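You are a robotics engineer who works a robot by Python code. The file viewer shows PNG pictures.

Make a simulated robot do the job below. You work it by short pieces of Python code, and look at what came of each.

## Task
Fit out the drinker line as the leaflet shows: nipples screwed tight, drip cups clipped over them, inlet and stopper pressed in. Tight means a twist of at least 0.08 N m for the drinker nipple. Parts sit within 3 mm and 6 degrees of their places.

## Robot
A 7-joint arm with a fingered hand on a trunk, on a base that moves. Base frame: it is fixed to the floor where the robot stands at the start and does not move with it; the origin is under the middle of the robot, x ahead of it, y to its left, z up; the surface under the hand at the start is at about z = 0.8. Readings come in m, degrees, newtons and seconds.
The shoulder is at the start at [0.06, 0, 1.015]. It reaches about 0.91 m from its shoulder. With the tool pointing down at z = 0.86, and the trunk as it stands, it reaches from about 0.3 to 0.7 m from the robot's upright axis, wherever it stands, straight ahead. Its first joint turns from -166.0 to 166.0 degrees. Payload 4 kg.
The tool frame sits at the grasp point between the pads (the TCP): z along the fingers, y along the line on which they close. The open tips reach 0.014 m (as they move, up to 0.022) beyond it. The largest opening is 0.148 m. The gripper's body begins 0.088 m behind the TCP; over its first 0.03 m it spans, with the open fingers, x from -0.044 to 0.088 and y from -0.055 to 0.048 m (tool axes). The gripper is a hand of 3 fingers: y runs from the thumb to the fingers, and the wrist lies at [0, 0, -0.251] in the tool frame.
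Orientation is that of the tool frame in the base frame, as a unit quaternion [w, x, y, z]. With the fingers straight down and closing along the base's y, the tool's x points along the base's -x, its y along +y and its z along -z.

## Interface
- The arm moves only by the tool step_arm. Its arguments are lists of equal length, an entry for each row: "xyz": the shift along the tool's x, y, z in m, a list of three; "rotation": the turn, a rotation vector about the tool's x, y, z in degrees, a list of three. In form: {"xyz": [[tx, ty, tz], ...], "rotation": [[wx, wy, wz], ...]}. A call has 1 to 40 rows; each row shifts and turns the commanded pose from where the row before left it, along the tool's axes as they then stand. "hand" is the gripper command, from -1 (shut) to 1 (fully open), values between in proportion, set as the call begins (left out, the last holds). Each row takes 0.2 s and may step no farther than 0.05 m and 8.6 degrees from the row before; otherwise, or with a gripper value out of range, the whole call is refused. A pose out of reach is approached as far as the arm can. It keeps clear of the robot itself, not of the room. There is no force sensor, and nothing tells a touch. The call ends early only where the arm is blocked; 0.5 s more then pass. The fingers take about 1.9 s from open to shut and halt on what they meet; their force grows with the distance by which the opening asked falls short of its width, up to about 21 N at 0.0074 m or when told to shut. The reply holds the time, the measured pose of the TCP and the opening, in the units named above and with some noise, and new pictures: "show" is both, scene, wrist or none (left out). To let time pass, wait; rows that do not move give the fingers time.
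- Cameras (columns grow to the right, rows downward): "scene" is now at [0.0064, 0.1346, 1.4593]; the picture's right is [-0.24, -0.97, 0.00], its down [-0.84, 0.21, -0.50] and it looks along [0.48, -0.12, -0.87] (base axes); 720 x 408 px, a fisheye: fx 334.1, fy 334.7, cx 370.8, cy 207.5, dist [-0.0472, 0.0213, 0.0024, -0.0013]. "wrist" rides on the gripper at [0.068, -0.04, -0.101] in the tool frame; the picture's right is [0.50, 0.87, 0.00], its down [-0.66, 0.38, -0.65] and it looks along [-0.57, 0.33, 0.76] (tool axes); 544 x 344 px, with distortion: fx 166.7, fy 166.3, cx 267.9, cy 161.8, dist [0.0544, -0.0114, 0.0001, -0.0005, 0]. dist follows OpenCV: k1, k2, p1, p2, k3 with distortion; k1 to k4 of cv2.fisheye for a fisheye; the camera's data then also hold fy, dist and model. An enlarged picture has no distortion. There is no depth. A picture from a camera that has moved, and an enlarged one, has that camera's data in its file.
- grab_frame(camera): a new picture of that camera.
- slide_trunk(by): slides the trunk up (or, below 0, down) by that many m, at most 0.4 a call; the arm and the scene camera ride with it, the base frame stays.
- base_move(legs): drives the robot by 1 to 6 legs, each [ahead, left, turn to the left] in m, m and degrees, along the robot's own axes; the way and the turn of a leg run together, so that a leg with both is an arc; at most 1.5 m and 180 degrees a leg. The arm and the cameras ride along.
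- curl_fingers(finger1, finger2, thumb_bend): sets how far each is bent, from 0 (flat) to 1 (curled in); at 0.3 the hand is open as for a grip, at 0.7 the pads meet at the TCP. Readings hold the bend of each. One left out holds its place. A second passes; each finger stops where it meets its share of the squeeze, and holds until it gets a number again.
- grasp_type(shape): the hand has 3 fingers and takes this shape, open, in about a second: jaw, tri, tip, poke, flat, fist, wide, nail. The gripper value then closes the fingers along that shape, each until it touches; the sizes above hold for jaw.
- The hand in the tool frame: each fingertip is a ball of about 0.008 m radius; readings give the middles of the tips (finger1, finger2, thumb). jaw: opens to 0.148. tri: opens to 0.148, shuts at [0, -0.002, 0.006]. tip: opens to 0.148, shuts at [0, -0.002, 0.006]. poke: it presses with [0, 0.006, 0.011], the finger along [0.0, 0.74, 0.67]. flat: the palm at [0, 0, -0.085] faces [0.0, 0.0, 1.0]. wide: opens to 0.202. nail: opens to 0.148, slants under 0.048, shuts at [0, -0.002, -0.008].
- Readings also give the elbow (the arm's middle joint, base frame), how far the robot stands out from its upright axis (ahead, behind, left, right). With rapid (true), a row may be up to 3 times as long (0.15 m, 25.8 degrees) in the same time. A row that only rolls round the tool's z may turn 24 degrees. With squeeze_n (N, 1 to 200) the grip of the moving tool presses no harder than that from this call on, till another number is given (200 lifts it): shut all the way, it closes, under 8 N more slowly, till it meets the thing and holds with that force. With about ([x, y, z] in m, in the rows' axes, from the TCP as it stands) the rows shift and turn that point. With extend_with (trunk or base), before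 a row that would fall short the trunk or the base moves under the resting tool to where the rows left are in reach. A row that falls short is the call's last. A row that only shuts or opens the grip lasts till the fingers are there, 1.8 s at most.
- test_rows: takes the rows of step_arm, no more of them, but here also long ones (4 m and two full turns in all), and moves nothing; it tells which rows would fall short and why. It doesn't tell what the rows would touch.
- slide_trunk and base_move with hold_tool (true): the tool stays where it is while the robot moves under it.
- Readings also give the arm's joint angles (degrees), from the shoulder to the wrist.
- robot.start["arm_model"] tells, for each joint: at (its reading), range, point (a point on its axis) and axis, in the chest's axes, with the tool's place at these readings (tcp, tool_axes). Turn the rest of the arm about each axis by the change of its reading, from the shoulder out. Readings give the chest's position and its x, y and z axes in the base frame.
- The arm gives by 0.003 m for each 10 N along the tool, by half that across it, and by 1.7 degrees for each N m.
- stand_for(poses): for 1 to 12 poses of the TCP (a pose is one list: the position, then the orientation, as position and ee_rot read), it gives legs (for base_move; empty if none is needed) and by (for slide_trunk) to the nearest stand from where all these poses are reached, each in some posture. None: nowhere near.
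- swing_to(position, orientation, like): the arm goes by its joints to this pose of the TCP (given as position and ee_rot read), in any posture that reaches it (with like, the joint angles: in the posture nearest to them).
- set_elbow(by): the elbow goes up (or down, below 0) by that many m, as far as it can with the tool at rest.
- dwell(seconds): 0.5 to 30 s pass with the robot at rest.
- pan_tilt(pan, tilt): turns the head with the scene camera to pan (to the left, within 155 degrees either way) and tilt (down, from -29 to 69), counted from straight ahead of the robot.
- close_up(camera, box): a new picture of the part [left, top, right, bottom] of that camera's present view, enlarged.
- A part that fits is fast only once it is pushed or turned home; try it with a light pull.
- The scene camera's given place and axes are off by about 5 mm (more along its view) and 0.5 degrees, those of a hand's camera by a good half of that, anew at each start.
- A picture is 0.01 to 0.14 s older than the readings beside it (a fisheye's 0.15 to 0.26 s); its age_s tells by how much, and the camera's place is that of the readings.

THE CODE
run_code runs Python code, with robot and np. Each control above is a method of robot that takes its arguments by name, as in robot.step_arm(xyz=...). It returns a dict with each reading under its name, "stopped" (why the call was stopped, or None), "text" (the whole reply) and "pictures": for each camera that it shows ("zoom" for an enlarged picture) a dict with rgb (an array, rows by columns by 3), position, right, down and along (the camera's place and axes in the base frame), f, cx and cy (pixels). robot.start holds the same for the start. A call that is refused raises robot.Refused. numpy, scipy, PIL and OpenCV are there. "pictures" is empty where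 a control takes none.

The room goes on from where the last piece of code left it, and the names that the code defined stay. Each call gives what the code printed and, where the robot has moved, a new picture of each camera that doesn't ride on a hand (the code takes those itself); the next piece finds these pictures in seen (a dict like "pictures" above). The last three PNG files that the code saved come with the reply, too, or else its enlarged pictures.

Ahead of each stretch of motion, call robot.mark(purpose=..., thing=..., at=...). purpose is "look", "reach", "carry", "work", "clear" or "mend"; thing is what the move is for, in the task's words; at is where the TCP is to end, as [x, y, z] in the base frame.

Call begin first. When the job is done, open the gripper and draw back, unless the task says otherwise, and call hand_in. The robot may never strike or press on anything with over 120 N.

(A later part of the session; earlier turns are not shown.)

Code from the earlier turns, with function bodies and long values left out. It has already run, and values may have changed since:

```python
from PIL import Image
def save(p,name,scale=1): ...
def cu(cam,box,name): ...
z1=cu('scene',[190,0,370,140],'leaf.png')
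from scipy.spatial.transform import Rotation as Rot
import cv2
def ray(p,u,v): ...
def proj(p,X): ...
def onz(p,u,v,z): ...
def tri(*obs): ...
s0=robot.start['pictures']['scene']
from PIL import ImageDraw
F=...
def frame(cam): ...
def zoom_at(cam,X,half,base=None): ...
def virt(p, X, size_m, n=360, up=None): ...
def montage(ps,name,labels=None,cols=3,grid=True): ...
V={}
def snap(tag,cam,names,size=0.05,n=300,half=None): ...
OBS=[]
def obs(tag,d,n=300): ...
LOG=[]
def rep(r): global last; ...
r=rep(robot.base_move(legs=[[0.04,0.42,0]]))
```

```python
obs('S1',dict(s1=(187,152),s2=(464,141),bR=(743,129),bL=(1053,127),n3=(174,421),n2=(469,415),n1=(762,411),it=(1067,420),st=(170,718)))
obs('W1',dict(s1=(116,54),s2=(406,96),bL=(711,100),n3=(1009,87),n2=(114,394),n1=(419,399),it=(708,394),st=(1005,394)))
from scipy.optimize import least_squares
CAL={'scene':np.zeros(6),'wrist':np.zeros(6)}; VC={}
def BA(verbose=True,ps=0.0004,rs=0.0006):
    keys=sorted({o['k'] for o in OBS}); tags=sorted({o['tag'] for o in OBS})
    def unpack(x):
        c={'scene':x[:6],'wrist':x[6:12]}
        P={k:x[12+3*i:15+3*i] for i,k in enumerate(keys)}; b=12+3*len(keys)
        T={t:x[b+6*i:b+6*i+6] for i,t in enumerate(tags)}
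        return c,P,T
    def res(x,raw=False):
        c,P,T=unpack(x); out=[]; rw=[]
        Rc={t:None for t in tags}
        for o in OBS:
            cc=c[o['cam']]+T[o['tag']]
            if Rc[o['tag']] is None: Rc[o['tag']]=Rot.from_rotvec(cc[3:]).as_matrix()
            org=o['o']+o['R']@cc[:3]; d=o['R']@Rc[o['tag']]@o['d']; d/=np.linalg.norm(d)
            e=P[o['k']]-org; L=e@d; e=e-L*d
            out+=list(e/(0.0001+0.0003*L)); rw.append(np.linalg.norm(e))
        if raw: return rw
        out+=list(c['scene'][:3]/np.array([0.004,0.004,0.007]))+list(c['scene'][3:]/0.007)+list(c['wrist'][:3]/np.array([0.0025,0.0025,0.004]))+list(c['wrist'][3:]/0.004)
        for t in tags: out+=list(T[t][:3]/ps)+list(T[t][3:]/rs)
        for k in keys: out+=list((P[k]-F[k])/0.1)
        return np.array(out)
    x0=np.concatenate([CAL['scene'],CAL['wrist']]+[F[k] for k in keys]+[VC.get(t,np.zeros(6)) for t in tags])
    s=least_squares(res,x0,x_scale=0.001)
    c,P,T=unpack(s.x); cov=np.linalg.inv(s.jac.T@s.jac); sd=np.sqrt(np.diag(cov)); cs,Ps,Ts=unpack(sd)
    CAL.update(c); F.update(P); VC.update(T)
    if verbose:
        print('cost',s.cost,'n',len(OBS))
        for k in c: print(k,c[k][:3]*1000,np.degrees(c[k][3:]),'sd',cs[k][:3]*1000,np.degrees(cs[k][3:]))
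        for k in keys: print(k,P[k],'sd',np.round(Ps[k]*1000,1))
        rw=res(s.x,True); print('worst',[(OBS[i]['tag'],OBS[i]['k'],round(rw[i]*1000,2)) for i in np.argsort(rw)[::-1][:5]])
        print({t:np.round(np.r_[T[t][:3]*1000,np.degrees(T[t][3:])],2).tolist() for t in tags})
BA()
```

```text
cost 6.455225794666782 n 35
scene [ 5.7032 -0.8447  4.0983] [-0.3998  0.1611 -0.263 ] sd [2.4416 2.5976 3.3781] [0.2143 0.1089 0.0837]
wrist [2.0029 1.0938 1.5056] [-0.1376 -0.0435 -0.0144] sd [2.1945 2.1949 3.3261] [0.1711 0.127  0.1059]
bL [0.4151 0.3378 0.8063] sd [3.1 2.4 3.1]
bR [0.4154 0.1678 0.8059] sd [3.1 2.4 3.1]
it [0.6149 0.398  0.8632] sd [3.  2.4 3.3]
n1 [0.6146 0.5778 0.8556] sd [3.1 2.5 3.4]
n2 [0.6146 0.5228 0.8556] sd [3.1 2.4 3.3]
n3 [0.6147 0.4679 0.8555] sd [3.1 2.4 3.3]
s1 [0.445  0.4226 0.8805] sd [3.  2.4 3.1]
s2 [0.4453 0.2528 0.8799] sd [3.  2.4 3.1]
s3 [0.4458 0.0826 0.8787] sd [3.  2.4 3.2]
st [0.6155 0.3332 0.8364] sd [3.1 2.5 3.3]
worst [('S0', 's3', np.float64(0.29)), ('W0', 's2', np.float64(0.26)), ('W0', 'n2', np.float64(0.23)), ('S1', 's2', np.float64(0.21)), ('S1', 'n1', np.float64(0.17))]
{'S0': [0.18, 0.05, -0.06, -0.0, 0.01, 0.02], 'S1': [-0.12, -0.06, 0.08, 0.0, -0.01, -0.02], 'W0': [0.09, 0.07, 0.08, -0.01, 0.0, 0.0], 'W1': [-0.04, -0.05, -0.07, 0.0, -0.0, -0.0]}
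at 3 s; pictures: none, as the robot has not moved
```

```python
def corr(p,cam,tag=None):
    q=dict(p); s=p.get('src',p)
    R0=np.array([s['right'],s['down'],s['along']]).T
    U,_,Vt=np.linalg.svd(R0); R0=U@Vt
    cc=CAL[cam]+(VC.get(tag,0) if tag else 0)
    dR=R0@Rot.from_rotvec(cc[3:]).as_matrix()@R0.T
    q['position']=np.array(p['position'])+R0@cc[:3]
    for k in('right','down','along'): q[k]=dR@np.array(p[k])
    return q
def view(cam,X,size,n=500,tag=None,up=None,half=None):
    base=frame(cam); bc=corr(base,cam,tag)
    u,v=proj(bc,X); H,W=base['rgb'].shape[:2]; dist=np.linalg.norm(np.array(X)-bc['position'])
    hx=half or max(28,0.62*size/dist*base['f']*(1 if cam=='scene' else 1.6)); hy=hx if cam=='scene' else hx*0.63
    box=[max(0,u-hx),max(0,v-hy),min(W,u+hx),min(H,v+hy)]
    z=robot.close_up(camera=cam,box=[int(round(b)) for b in box])['pictures']['zoom']
    v=virt(corr(z,cam,tag),X,size,n,up); v['cam']=cam; v['raw']={k:x for k,x in z.items() if k!='rgb'}
    return v
def draw(p,polys,col=(0,255,0)):
    q=dict(p); img=p['rgb'].copy()
    for P in polys:
        pts=np.array([proj(p,X) for X in P])
        if len(pts)==1: cv2.drawMarker(img,tuple(int(round(t)) for t in pts[0]),col,cv2.MARKER_CROSS,9,1)
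        else: cv2.polylines(img,[np.round(pts*16).astype(np.int32)],False,col,1,cv2.LINE_AA,4)
    q['rgb']=img; return q
def circ(c,r,ax=(0,0,1),n=36,a0=0):
    ax=np.array(ax,float); ax/=np.linalg.norm(ax)
    e1=np.array([1.,0,0])-ax[0]*ax; e1/=np.linalg.norm(e1); e2=np.cross(ax,e1)
    return [np.array(c)+r*(np.cos(t)*e1+np.sin(t)*e2) for t in np.radians(a0)+np.linspace(0,2*np.pi,n+1)]
a=view('scene',F['n1']-[0,0,0.02],0.05,500,'S1'); b=view('wrist',F['n1']-[0,0,0.02],0.05,500,'W1')
montage([a,b],'m.png')
s1f=corr(frame('scene'),'scene','S1'); s0c=corr(s0,'scene','S0')
print('leaflet TL',tri((s1f,351,12),(corr(z1,'scene','S0'),73,251)),'BL',tri((s1f,364,117),(corr(z1,'scene','S0'),232,654)))
```

```text
leaflet TL (array([0.8313, 0.4032, 1.0614]), [0.0008, 0.0008]) BL (array([0.6911, 0.4036, 0.797 ]), [0.0024, 0.0024])
at 3 s; pictures: m.png
```

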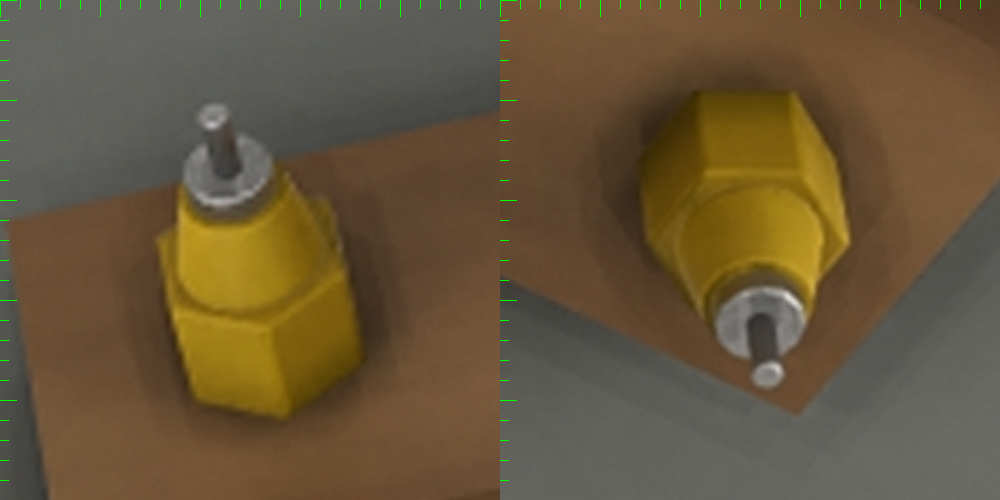

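```python
for nm,pa,pb in [('top180',(272,323),(301,171)),('bot180',(286,417),(293,92)),('top240',(348,271),(204,172)),('bot240',(364,357),(200,92)),('top120',(176,309),(349,243)),('collar',(228,170),(260,322)),('tip',(213,115),(268,375))]:
    X,e=tri((a,*pa),(b,*pb)); d=X-F['n1']; print(nm,X,e,'r',np.hypot(d[0],d[1]).round(4),'ang',np.degrees(np.arctan2(d[1],d[0])).round(1))
```

```text
top180 [0.6041 0.5769 0.8356] [0.0002, 0.0002] r 0.0105 ang -174.8
bot180 [0.6046 0.578  0.8208] [0.0002, 0.0002] r 0.01 ang 179.1
top240 [0.609  0.5686 0.8354] [0.0, 0.0] r 0.0108 ang -121.0
bot240 [0.6085 0.569  0.8226] [0.0002, 0.0002] r 0.0107 ang -124.7
top120 [0.6089 0.5861 0.8355] [0.0001, 0.0001] r 0.01 ang 124.4
collar [0.6146 0.5778 0.8475] [0.0001, 0.0001] r 0.0 ang -90.1
tip [0.6146 0.5778 0.8557] [0.0001, 0.0001] r 0.0 ang 20.8
at 3 s; pictures: none, as the robot has not moved
```

```python
from scipy.spatial.transform import Slerp
def q2R(q): return Rot.from_quat([q[1],q[2],q[3],q[0]])
def R2q(R): x,y,z,w=R.as_quat(); return [float(w),float(x),float(y),float(z)]
RD=q2R([0,0,1,0])
def down(psi): return Rot.from_euler('z',psi,degrees=True)*RD
def yaw_of(R): 
    m=(R*RD.inv()).as_matrix(); return np.degrees(np.arctan2(m[1,0],m[0,0]))
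def hv(op): return float(np.clip(-1+2*op/0.148,-1,1))
C={'p':np.array(last['position']),'R':q2R(last['ee_rot'])}
def sync(): C['p']=np.array(last['position']); C['R']=q2R(last['ee_rot'])
def rows_of(poses):
    p,R=C['p'],C['R']; xs=[];rs=[]
    for p2,R2 in poses:
        xs.append([float(t) for t in R.inv().apply(np.array(p2)-p)]); rs.append([float(t) for t in np.degrees((R.inv()*R2).as_rotvec())]); p,R=np.array(p2,float),R2
    return xs,rs
def plan(wps,v=0.04,w=7.5,rnd=0.03,ramp=2.0):
    P=[C['p']]+[np.array(x[0],float) for x in wps]; Rs=[C['R']]
    for x in wps: Rs.append(x[1] if len(x)>1 and x[1] is not None else Rs[-1])
    Ls=[max(np.linalg.norm(P[i+1]-P[i])/v,np.degrees((Rs[i].inv()*Rs[i+1]).magnitude())/w,1e-6) for i in range(len(P)-1)]
    S=np.r_[0,np.cumsum(Ls)]; sl=Slerp(S,Rot.concatenate(Rs)); P=np.array(P)
    def lin(s): s=np.clip(s,0,S[-1]); return np.array([np.interp(s,S,P[:,k]) for k in range(3)])
    def pos(s):
        for i in range(1,len(P)-1):
            h=min(rnd/v,Ls[i-1]/2,Ls[i]/2)
            if h>0 and abs(s-S[i])<h:
                t=(s-S[i]+h)/(2*h); return (1-t)**2*lin(S[i]-h)+2*t*(1-t)*P[i]+t*t*lin(S[i]+h)
        return lin(s)
    n=1
    while True:
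        k=np.arange(n)+0.5; sp=np.minimum(1,np.minimum(k,n-k)/ramp)
        if sp.sum()>=S[-1]-1e-9: break
        n+=1
    ss=np.clip(np.cumsum(sp)/sp.sum()*S[-1],0,S[-1])
    return [(pos(s),sl(s)) for s in ss]
def run(poses,**kw):
    r=None
    for i in range(0,len(poses),40):
        ch=poses[i:i+40]; xs,rs=rows_of(ch)
        r=robot.step_arm(xyz=xs,rotation=rs,**kw); C['p'],C['R']=np.array(ch[-1][0],float),ch[-1][1]
        rep(r); e=np.array(r['position'])-C['p']; ea=np.degrees((q2R(r['ee_rot'])*C['R'].inv()).as_rotvec())
        print('   err mm',np.round(e*1000,1),'deg',np.round(ea,2),'yaw',round(yaw_of(q2R(r['ee_rot'])),1))
        if r['stopped']: print(r['text']); break
    return r
def go(wps,v=0.04,w=7.5,rnd=0.03,ramp=2.0,**kw): return run(plan(wps,v,w,rnd,ramp),**kw)
def test(wps,**k):
    xs,rs=rows_of(plan(wps,**k)[:40]); print(robot.test_rows(xyz=xs,rotation=rs)['text'])
n1=F['n1'].copy()
wp=[([n1[0],n1[1],0.96],down(60)),([n1[0],n1[1],0.895],down(60))]
test(wp)
robot.mark(purpose='reach',thing='drinker nipple',at=[n1[0],n1[1],0.837])
r=go(wp,hand=hv(0.038))
print(r['fingertips'],r['bend'])
save(frame('wrist'),'w.png',2)
```

```text
every row is in reach
fingertips at the last pose, as now bent (base frame): [[0.545, 0.537, 0.889], [0.616, 0.66, 0.889], [0.687, 0.537, 0.889]]
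t 5.9 stop None pos [0.6161, 0.5777, 0.8933] q [0.0, -0.499, 0.866, 0.001] open 0.0382 j [-18.6, 37.8, -1.9, 79.0, 1.3, 63.2, -133.4]
   err mm [ 1.5 -0.1 -1.7] deg [ 0.1   0.06 -0.1 ] yaw 59.9
[[0.0227, 0.0129, 0.0063], [-0.0231, 0.013, 0.0057], [0.0001, -0.0272, 0.0061]] [0.6, 0.6, 0.6]
at 6 s; pictures: scene, w.png
```

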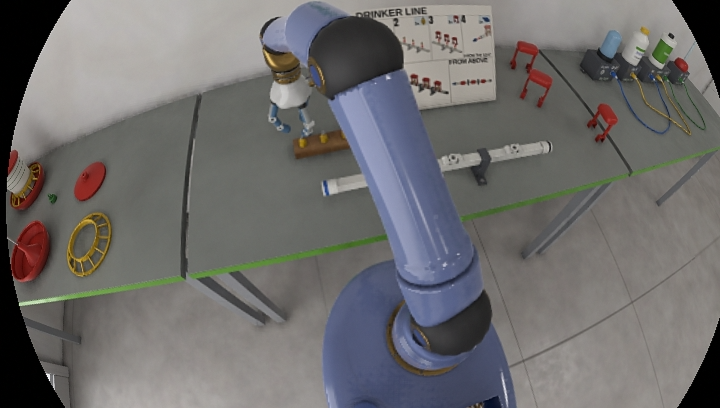

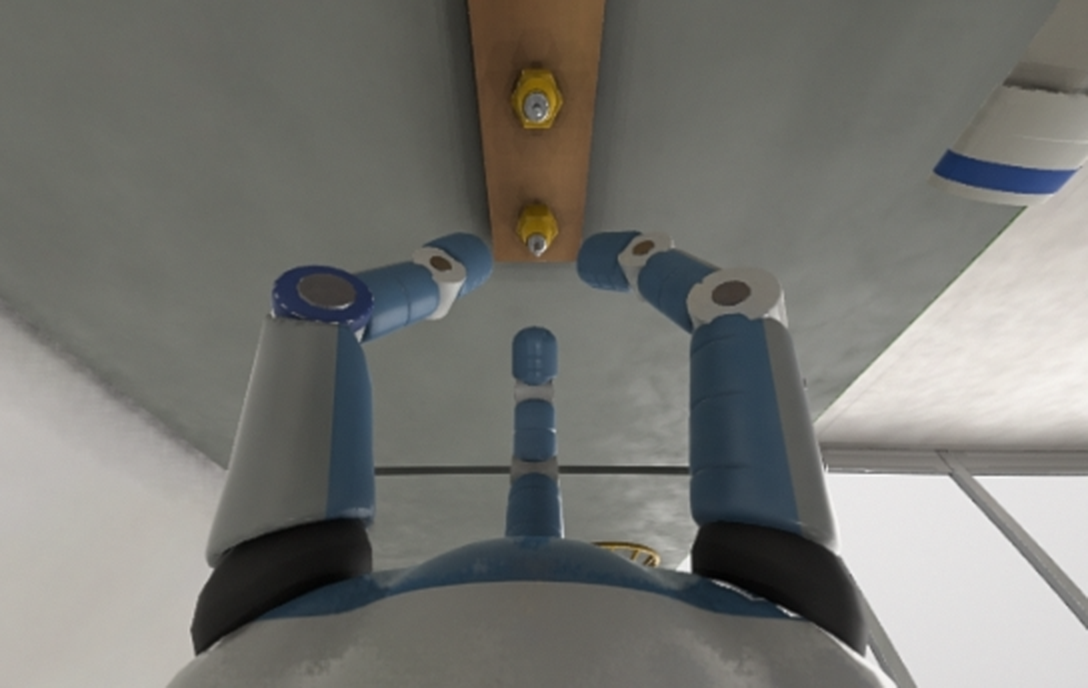

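```python
def snap(tag,cam,names,size=0.04,n=300):
    base=corr(frame(cam),cam); out=[];lab=[]
    for k in names:
        if (F[k]-base['position'])@base['along']<0.02: continue
        u,v=proj(base,F[k]); H,W=base['rgb'].shape[:2]
        if not(0<u<W and 0<v<H): continue
        vv=view(cam,F[k],size,n); V[(tag,k)]=vv; out.append(vv); lab.append(tag+' '+k)
    if out: montage(out,f'snap_{cam}.png',lab,cols=4)
def obs(tag,d,n=300):
    for k,(u,v) in d.items():
        p=V[(tag,k)]; o,dr=ray(p,u%n,v%n); s=p['src']; w=p['raw']
        Rc=np.array([s['right'],s['down'],s['along']]).T; Rw=np.array([w['right'],w['down'],w['along']]).T
        OBS.append(dict(tag=tag,cam=p['cam'],k=k,o=np.array(w['position']),R=Rw,d=np.linalg.solve(Rc,dr)))
snap('W2','wrist',list(F),size=0.03)
snap('S2','scene',['n1','n2','s2','s3','bR'])
hh=view('scene',np.array(last['position'])+[0,0,0.01],0.14,700); save(hh,'h.png')
```

```text
at 6 s; pictures: snap_wrist.png, snap_scene.png, h.png
```

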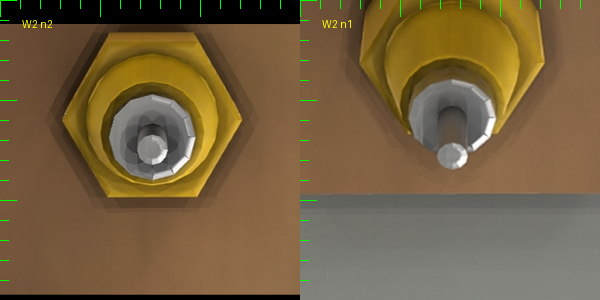

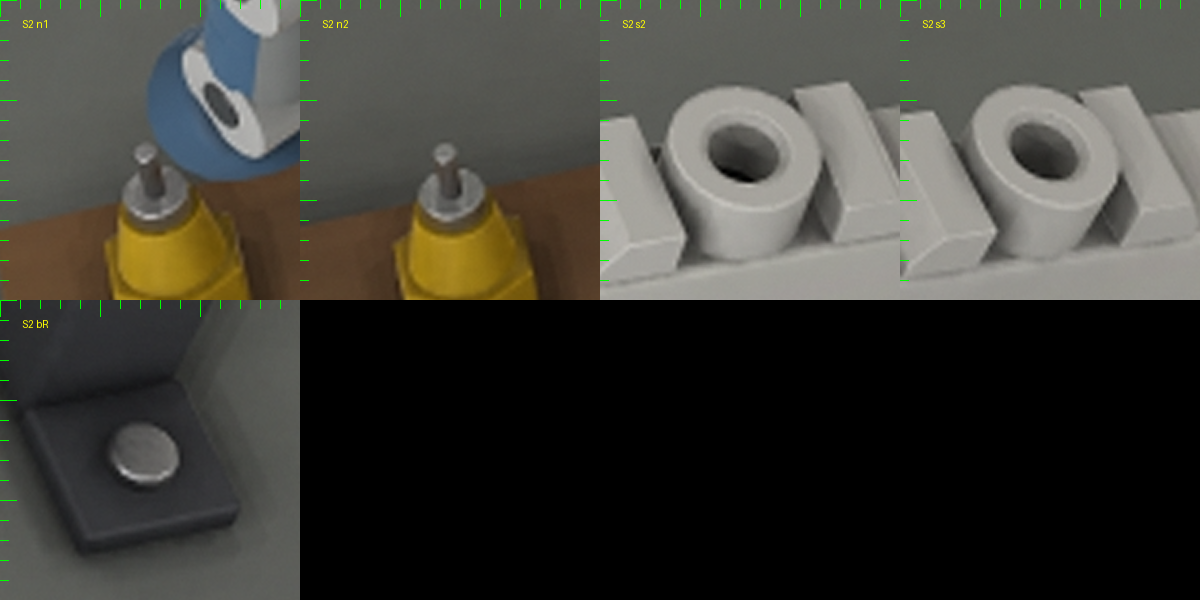

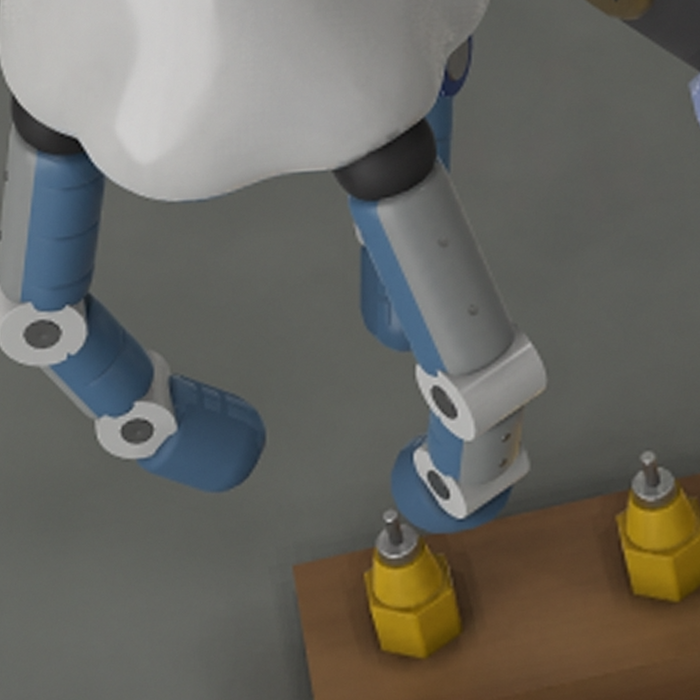

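```python
obs('W2',dict(n2=(152,150),n1=(452,156)))
obs('S2',dict(n1=(145,153),n2=(444,153),s2=(744,148),s3=(1044,146),bR=(145,452)))
BA()
def tips_world(r=None):
    r=r or last; return np.array(r['position'])+q2R(r['ee_rot']).apply(np.array(r['fingertips']))
def ball(p,X,rad):
    return circ(X,rad,np.array(X)-p['position'])
T=tips_world()
a=view('wrist',np.array(last['position'])+[0,0,0.0],0.09,600,'W2'); b=view('scene',np.array(last['position']),0.09,600,'S2')
montage([draw(a,[ball(a,X,0.008) for X in T]),draw(b,[ball(b,X,0.008) for X in T])],'m.png')
```

```text
cost 9.272182714379028 n 42
scene [ 6.4442 -0.4348  3.9327] [-0.3135  0.1091 -0.2123] sd [1.3716 2.2622 2.5574] [0.1893 0.088  0.0718]
wrist [1.7014 1.0417 1.1384] [-0.2293 -0.0228 -0.0305] sd [0.9108 1.8744 2.4805] [0.1372 0.1142 0.1001]
bL [0.4155 0.3378 0.8069] sd [1.  1.2 2.9]
bR [0.4159 0.1679 0.8063] sd [1.1 1.2 3. ]
it [0.6151 0.398  0.8644] sd [1.  1.2 3.1]
n1 [0.6146 0.5777 0.8571] sd [0.9 1.1 3. ]
n2 [0.6147 0.5227 0.8569] sd [0.9 1.1 3. ]
n3 [0.6149 0.4678 0.8567] sd [1.  1.2 3.1]
s1 [0.4453 0.4226 0.8812] sd [0.9 1.1 2.9]
s2 [0.4457 0.2528 0.8805] sd [0.9 1.2 2.9]
s3 [0.4463 0.0826 0.8793] sd [1.1 1.2 3. ]
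st [0.6158 0.3332 0.8374] sd [1.  1.2 3.1]
worst [('S1', 's2', np.float64(0.31)), ('S2', 's3', np.float64(0.26)), ('S2', 'bR', np.float64(0.24)), ('W0', 's2', np.float64(0.22)), ('W0', 'n2', np.float64(0.21))]
{'S0': [0.08, 0.13, -0.05, -0.02, 0.0, -0.0], 'S1': [-0.2, -0.08, 0.11, 0.0, -0.02, -0.02], 'S2': [0.19, -0.06, -0.04, 0.01, 0.02, 0.02], 'W0': [0.06, 0.11, 0.1, -0.01, 0.0, 0.0], 'W1': [-0.01, 0.02, -0.21, 0.0, -0.0, -0.0], 'W2': [-0.01, -0.11, 0.13, 0.0, 0.0, -0.0]}
at 6 s; pictures: m.png
```

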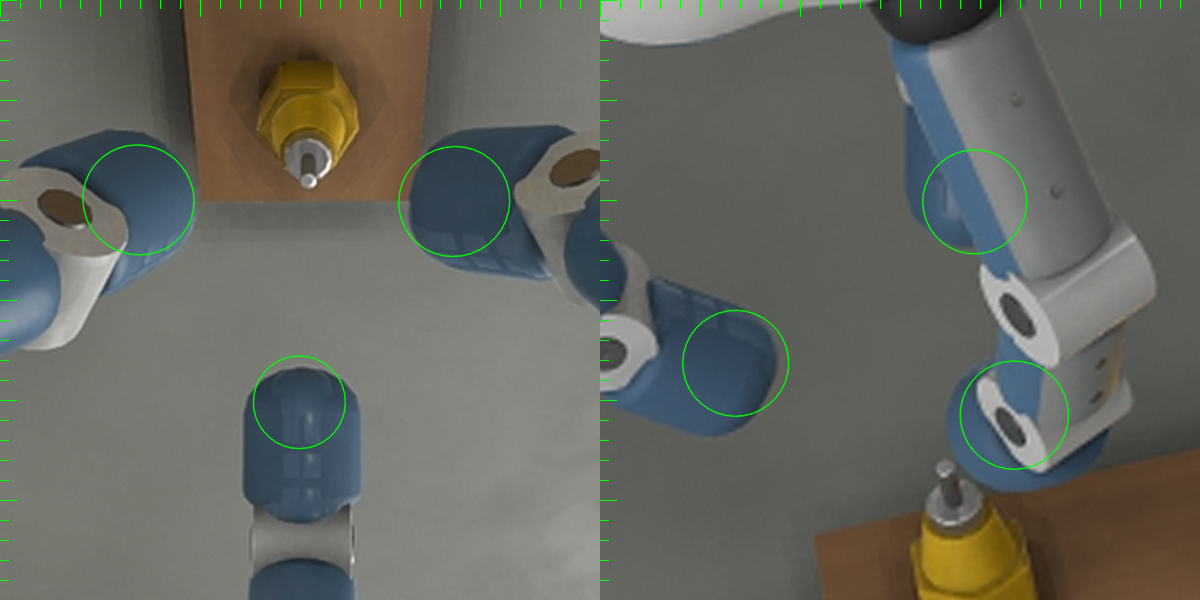

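```python
def syncp(): C['p']=np.array(last['position'])
syncp()
n1=F['n1'].copy()
r=go([([n1[0],n1[1],0.8385],down(60))],v=0.02)
T=tips_world(); print(T)
a=view('wrist',n1-[0,0,0.025],0.07,600); b=view('scene',n1-[0,0,0.025],0.09,600)
hexm=lambda c,z0,a0=0:[circ([c[0],c[1],z0],0.0104,n=6,a0=a0),circ([c[0],c[1],z0+0.014],0.0104,n=6,a0=a0)]
montage([draw(a,[ball(a,X,0.008) for X in T]+hexm(n1,0.8228)),draw(b,[ball(b,X,0.008) for X in T]+hexm(n1,0.8228))],'m.png')
```

```text
t 7.1 stop None pos [0.6153, 0.5787, 0.8386] q [0.001, -0.499, 0.866, 0.0] open 0.0381 j [-19.4, 41.9, -3.0, 82.5, 2.4, 55.7, -134.1]
   err mm [0.7 1.  0.1] deg [ 0.06 -0.1  -0.1 ] yaw 59.9
[[0.5928 0.5655 0.8322]
 [0.6156 0.6052 0.8329]
 [0.6388 0.565  0.8325]]
at 7 s; pictures: scene, m.png
```

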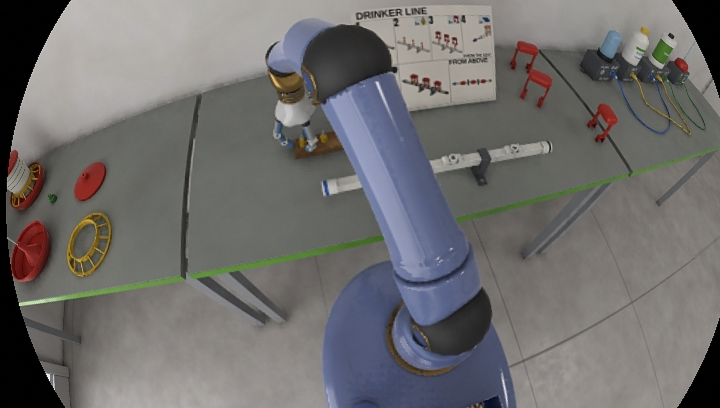

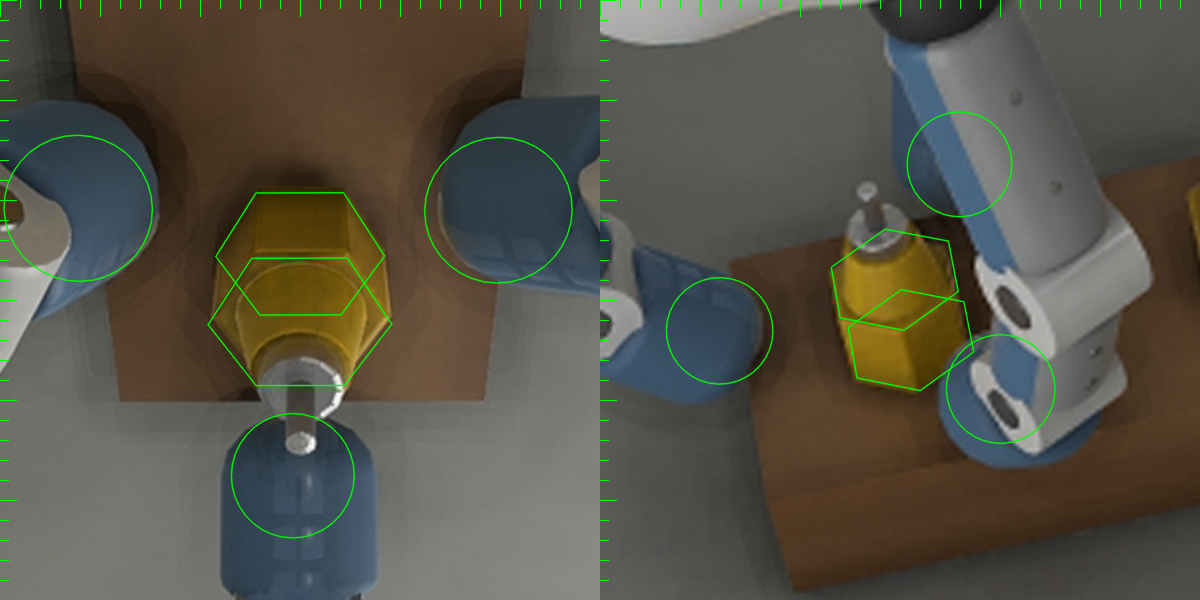

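```python
def grip(h,**kw):
    r=rep(robot.step_arm(xyz=[[0,0,0]],rotation=[[0,0,0]],hand=h,**kw)); print('   tips',r['fingertips'],r['bend']); return r
r=grip(-1,squeeze_n=15)
T=tips_world(); print(T)
a=view('wrist',n1-[0,0,0.025],0.07,600); b=view('scene',n1-[0,0,0.025],0.09,600)
montage([draw(a,[ball(a,X,0.008) for X in T]+hexm(n1,0.8228)),draw(b,[ball(b,X,0.008) for X in T]+hexm(n1,0.8228))],'m.png')
```

```text
t 8.6 stop None pos [0.6154, 0.5784, 0.8389] q [0.001, -0.499, 0.866, 0.0] open 0.0118 j [-19.4, 41.8, -3.0, 82.5, 2.4, 55.7, -134.1]
   tips [[0.0138, 0.0087, 0.0062], [-0.0133, 0.0078, 0.0054], [0.0002, -0.0118, 0.0063]] [0.66, 0.66, 0.68]
[[0.601  0.5708 0.8327]
 [0.6153 0.5938 0.8335]
 [0.6255 0.5723 0.8326]]
at 9 s; pictures: scene, m.png
```

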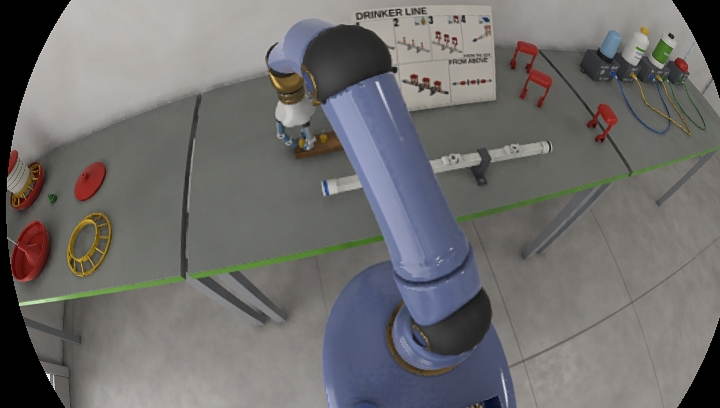

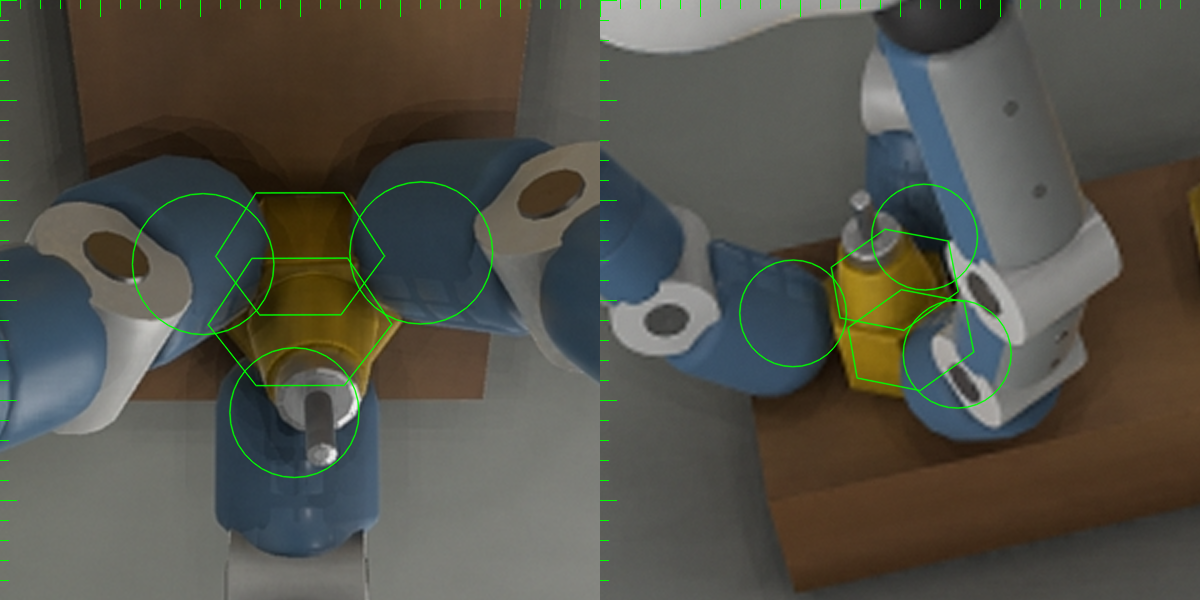

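```python
s1=F['s1'].copy()
robot.mark(purpose='carry',thing='drinker nipple',at=[s1[0],s1[1],0.90])
p=C['p'].copy()
r=go([([p[0],p[1],0.868],down(60))],v=0.012,ramp=1.5)
print(r['fingertips'])
a=view('wrist',np.array(last['position'])-[0,0,0.006],0.07,600); b=view('scene',np.array(last['position'])-[0,0,0.01],0.09,600)
montage([a,b],'m.png')
```

```text
t 9.8 stop None pos [0.615, 0.5773, 0.8681] q [0.001, -0.499, 0.866, 0.0] open 0.0127 j [-19.3, 39.3, -2.8, 81.4, 2.1, 59.2, -133.8]
   err mm [ 0.4 -0.4  0.1] deg [ 0.06 -0.1  -0.1 ] yaw 59.9
[[0.0131, 0.0083, 0.0044], [-0.0133, 0.0078, 0.0054], [0.0002, -0.0118, 0.0063]]
at 10 s; pictures: scene, m.png
```

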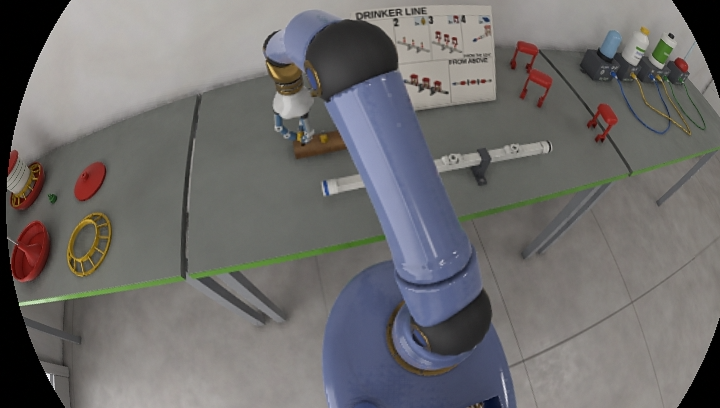

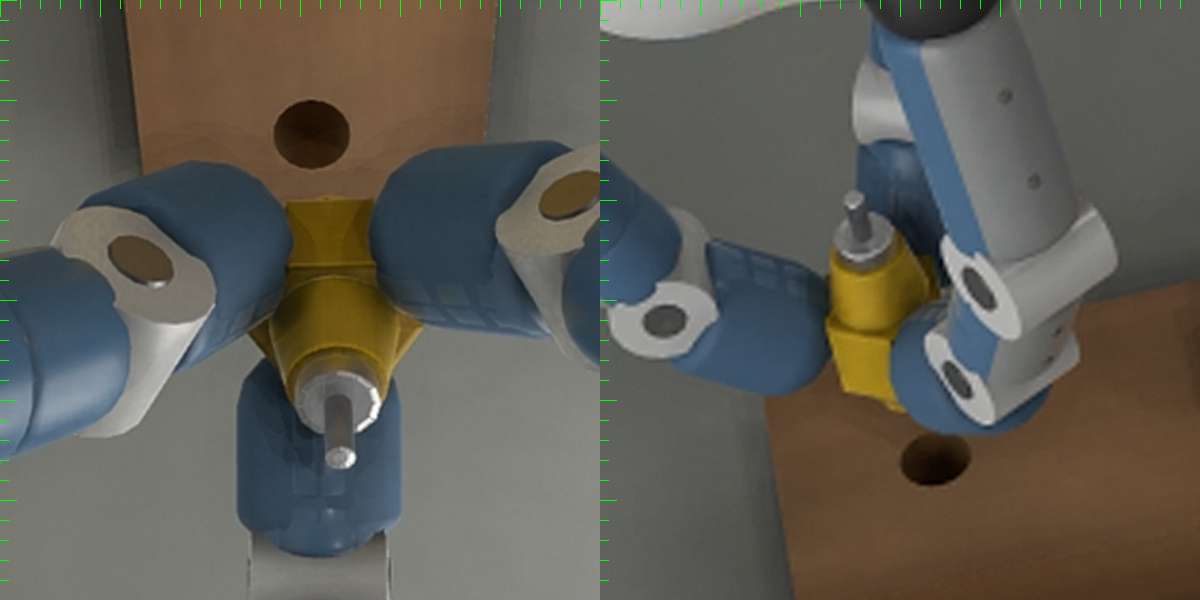

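```python
TOOL_CAM={}
def tool_from_wrist(v):
    pass
def npt(k):
    if k=='tip': return np.array([0,0,0.034])
    if k=='col': return np.array([0,0,0.026])
    a=np.radians(float(k[1:])); return np.array([0.0104*np.cos(a),0.0104*np.sin(a),{'t':0.014,'b':0.0}[k[0]]])
def fit_obj(views,pt,p0,R0,free=(0,0.0007)):
    # views: list of (pic,{key:(u,v)}); object frame -> base
    def res(x):
        R=Rot.from_rotvec(x[3:6])*R0; out=[]
        for i,(p,d) in enumerate(views):
            n=p['rgb'].shape[0]; off=x[6+2*i:8+2*i]; dist=np.linalg.norm(p0-p['position'])
            for k,(u,v) in d.items():
                e=proj(p,x[:3]+R.apply(pt(k)))-np.array([u%n,v%n])
                out+=list((e*dist/p['f']+off)/(0.00012 if p['cam']=='wrist' else 0.00025))
            out+=list(off/(1e-5 if p['cam']=='wrist' else 0.0007))
        return np.array(out)
    s=least_squares(res,np.r_[p0,0,0,0,np.zeros(2*len(views))],x_scale=0.001)
    sd=np.sqrt(np.diag(np.linalg.inv(s.jac.T@s.jac)))
    R=Rot.from_rotvec(s.x[3:6])*R0
    print('fit cost',round(s.cost,1),'pos',s.x[:3],'axis',R.apply([0,0,1]),'yaw',round(np.degrees(np.arctan2(*R.apply([1,0,0])[[1,0]])),1),'sd mm',np.round(sd[:3]*1000,2),'deg',np.round(np.degrees(sd[3:6]),2),'off',np.round(s.x[6:]*1000,2))
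    return s.x[:3],R
def nip_model(p,R):
    L=[[p+R.apply(npt(t+str(a))) for a in range(0,361,60)] for t in 'tb']
    L+=[[p+R.apply(npt('tip'))],[p+R.apply(npt('col'))]]
    L+=[[p+R.apply(x) for x in circ([0,0,-0.010],0.0045)]]
    return L
pn,Rn=fit_obj([(a,dict(tip=(340,458),col=(338,402),t300=(289,268),t240=(375,266),t180=(422,323),t0=(248,326),b300=(286,201),b240=(372,200))),
  (b,dict(tip=(853,199),col=(863,231),t120=(829,318),b120=(843,389)))],npt,np.array(last['position'])-[0,0,0.016],Rot.identity())
montage([draw(a,nip_model(pn,Rn)),draw(b,nip_model(pn,Rn))],'m.png')
Rt=q2R(last['ee_rot']); print('in tool',Rt.inv().apply(pn-last['position']),Rt.inv().apply(Rn.apply([0,0,1])))
```

```text
fit cost 88.5 pos [0.6114 0.5796 0.85  ] axis [-0.0245  0.0458  0.9987] yaw 0.8 sd mm [0.09 0.24 0.38] deg [0.33 0.24 0.41] off [ 0.   -0.    0.55 -1.91]
in tool [-0.0001  0.0043  0.0181] [-0.0291  0.0431 -0.9986]
at 10 s; pictures: m.png
```

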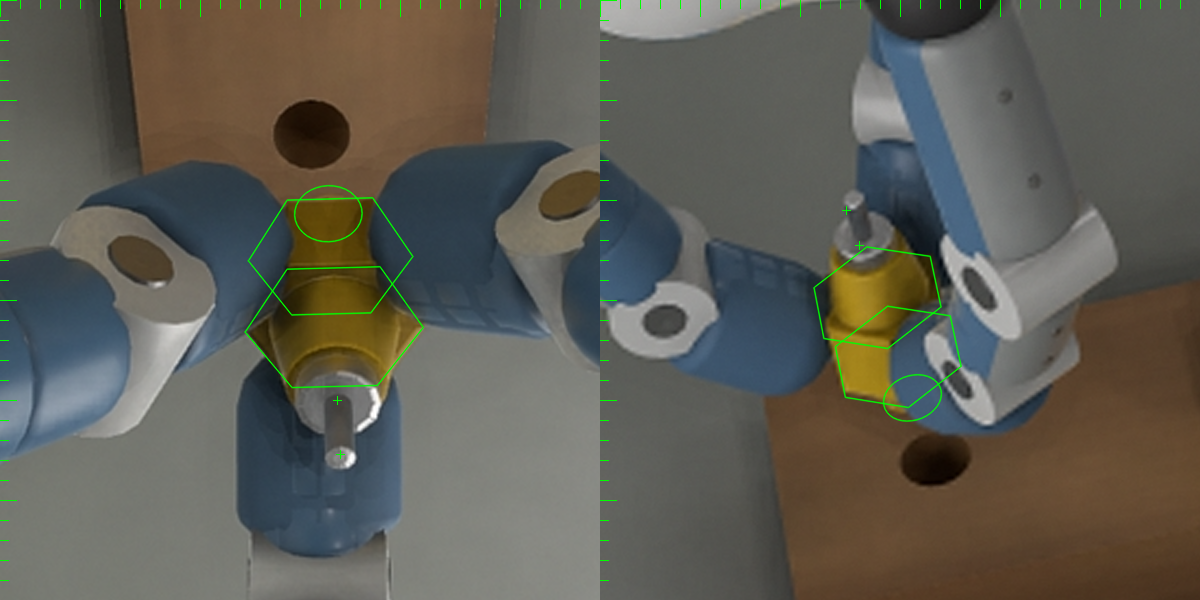

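```python
def align(a,b):
    a=np.array(a,float)/np.linalg.norm(a); b=np.array(b,float)/np.linalg.norm(b); c=np.cross(a,b); s=np.linalg.norm(c)
    return Rot.from_rotvec(c/s*np.arctan2(s,a@b)) if s>1e-9 else Rot.identity()
H={'p':Rt.inv().apply(pn-last['position'])+[0,-0.0003,-0.0008],'R':Rt.inv()*Rn}
def nip_pose(P,psi):
    R=down(psi); ax=R.apply(H['R'].apply([0,0,1])); R=align(ax,[0,0,1])*R
    return (np.array(P)-R.apply(H['p']),R)
p=C['p'].copy()
tgt=nip_pose([s1[0],s1[1],0.896],72)
r=go([([p[0],p[1],0.925],down(60)),(tgt[0]+[0,0,0.02],tgt[1]),tgt],v=0.035)
print(r['fingertips'])
def camtool(v):
    R=q2R(last['ee_rot']); w=v['raw']
    return R.inv().apply(np.array(w['position'])-last['position']),R.inv().apply(w['along'])
a=view('wrist',s1+[0,0,0.022],0.07,600); b=view('scene',s1+[0,0,0.022],0.08,600)
print(camtool(a))
def sock_model(s): return [circ(s,0.0105),circ(s,0.005)]
def held(): 
    R=q2R(last['ee_rot']); return np.array(last['position'])+R.apply(H['p']),R*H['R']
montage([a,b,draw(a,nip_model(*held())+sock_model(s1)),draw(b,nip_model(*held())+sock_model(s1))],'m.png',cols=2)
```

```text
t 12.4 stop None pos [0.449, 0.42, 0.9147] q [-0.002, -0.585, 0.811, 0.025] open 0.0122 j [-1.9, 8.4, -3.1, 121.3, 3.5, 52.3, -165.1]
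   err mm [-0.7 -0.5  1.6] deg [-0.17  0.04 -0.39] yaw 71.6
[[0.0131, 0.0083, 0.0044], [-0.0133, 0.0068, 0.0048], [0.0002, -0.0118, 0.0063]]
(array([ 0.0684, -0.0397, -0.1008]), array([-0.5669,  0.3295,  0.755 ]))
at 12 s; pictures: scene, m.png
```

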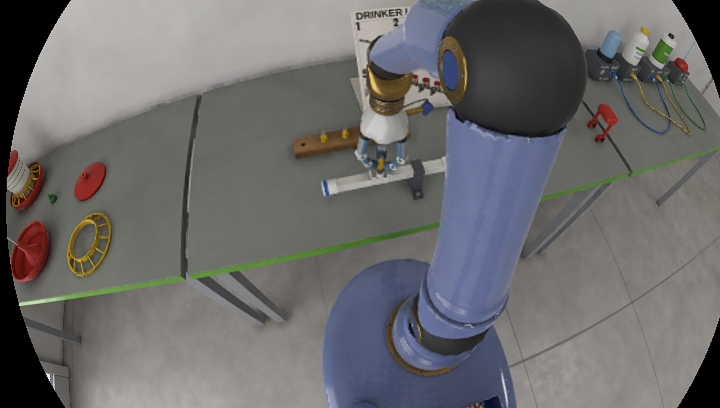

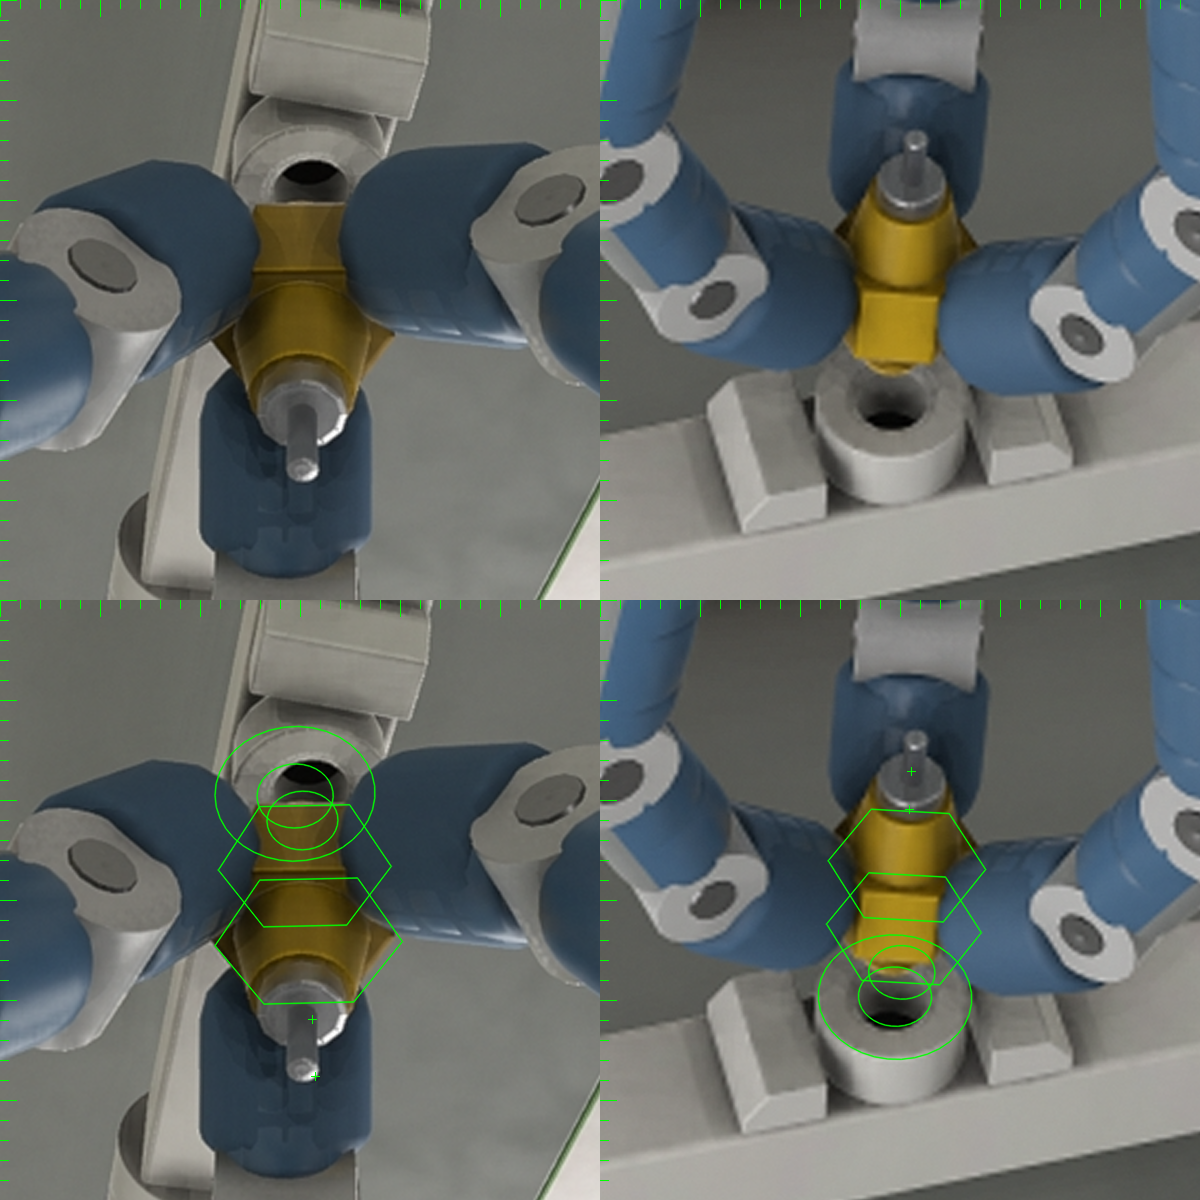

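```python
a=view('wrist',s1+[0,0,0.02],0.055,600); b=view('scene',s1+[0,0,0.022],0.06,600)
print(camtool(a),a['raw'])
montage([a,b,draw(a,nip_model(*held())+sock_model(s1)),draw(b,nip_model(*held())+sock_model(s1))],'m.png',cols=2)
snap('W3','wrist',list(F),size=0.03)
save(frame('wrist'),'w.png',2)
```

```text
(array([ 0.0684, -0.0397, -0.1008]), array([-0.5669,  0.3295,  0.755 ])) {'position': array([0.4683, 0.3388, 1.0119]), 'right': array([-0.9784, -0.2049,  0.0237]), 'down': array([-0.1328,  0.7134,  0.6882]), 'along': array([-0.1579,  0.6702, -0.7252]), 'f': 703.4, 'cx': 267.3, 'cy': 247.2, 'age_s': 0.047}
at 12 s; pictures: m.png, snap_wrist.png, w.png
```

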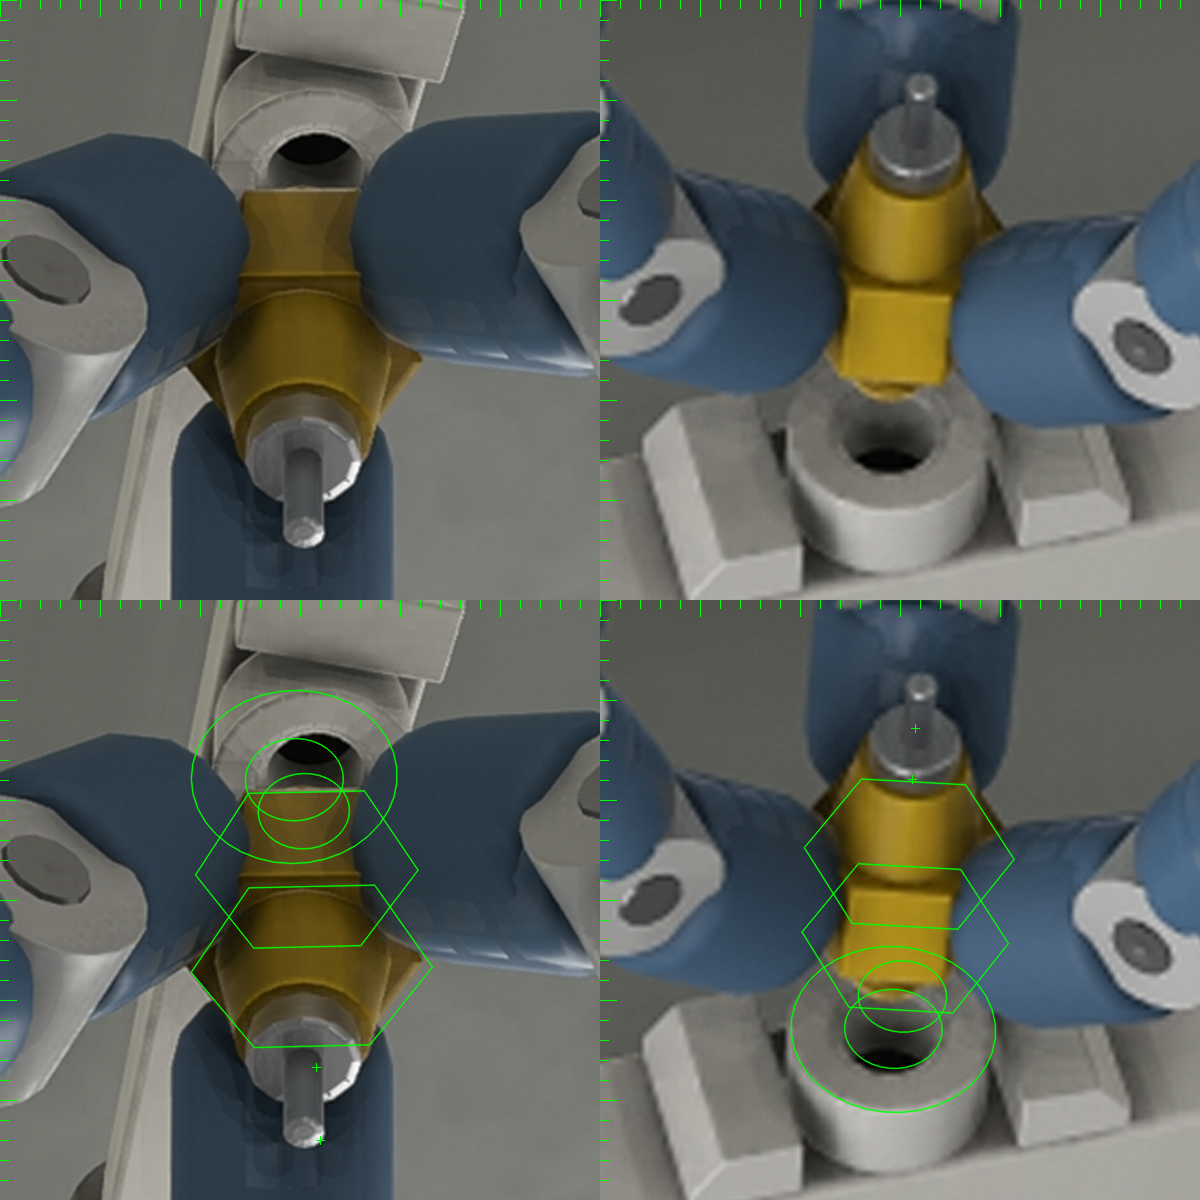

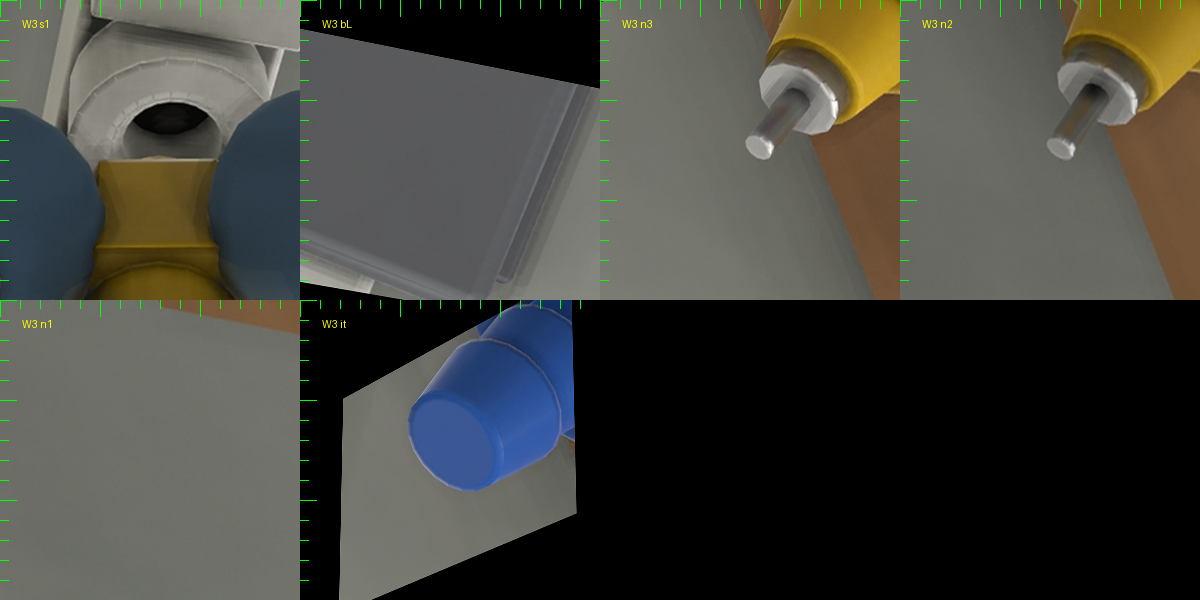

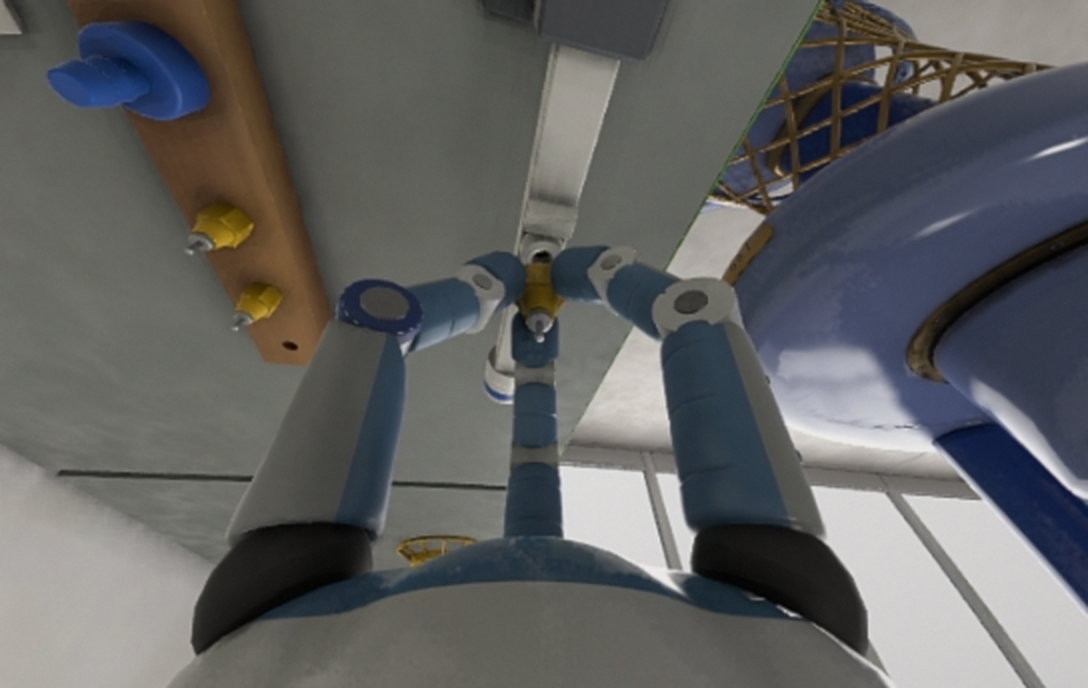

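```python
r=rep(robot.dwell(seconds=0.5))
a=view('wrist',s1+[0,0,0.02],0.055,600); b=view('scene',s1+[0,0,0.022],0.06,600)
print(camtool(a),a['raw'],b['raw'])
montage([a,b,draw(a,nip_model(*held())+sock_model(s1)),draw(b,nip_model(*held())+sock_model(s1))],'m.png',cols=2)
snap('W3','wrist',['s1','n3','n2','it'],size=0.03)
snap('S3','scene',['n3','n2','bL'],size=0.04)
```

```text
t 12.9 stop None pos [0.449, 0.4197, 0.9147] q [-0.002, -0.585, 0.811, 0.025] open 0.0122 j [-1.9, 8.4, -3.1, 121.3, 3.5, 52.3, -165.1]
(array([ 0.0684, -0.0397, -0.1008]), array([-0.5668,  0.3293,  0.7552])) {'position': array([0.4683, 0.3385, 1.0119]), 'right': array([-0.9785, -0.2047,  0.0236]), 'down': array([-0.1326,  0.7137,  0.6879]), 'along': array([-0.1577,  0.67  , -0.7254]), 'f': 703.4, 'cx': 267.3, 'cy': 247.2, 'age_s': 0.023} {'position': array([0.0471, 0.5514, 1.4597]), 'right': array([-0.2409, -0.9705,  0.0001]), 'down': array([-0.8411,  0.2087, -0.499 ]), 'along': array([ 0.4843, -0.1203, -0.8666]), 'f': 2685.9, 'cx': 275.3, 'cy': 707.3, 'age_s': 0.164}
at 13 s; pictures: scene, m.png, snap_wrist.png, snap_scene.png
```

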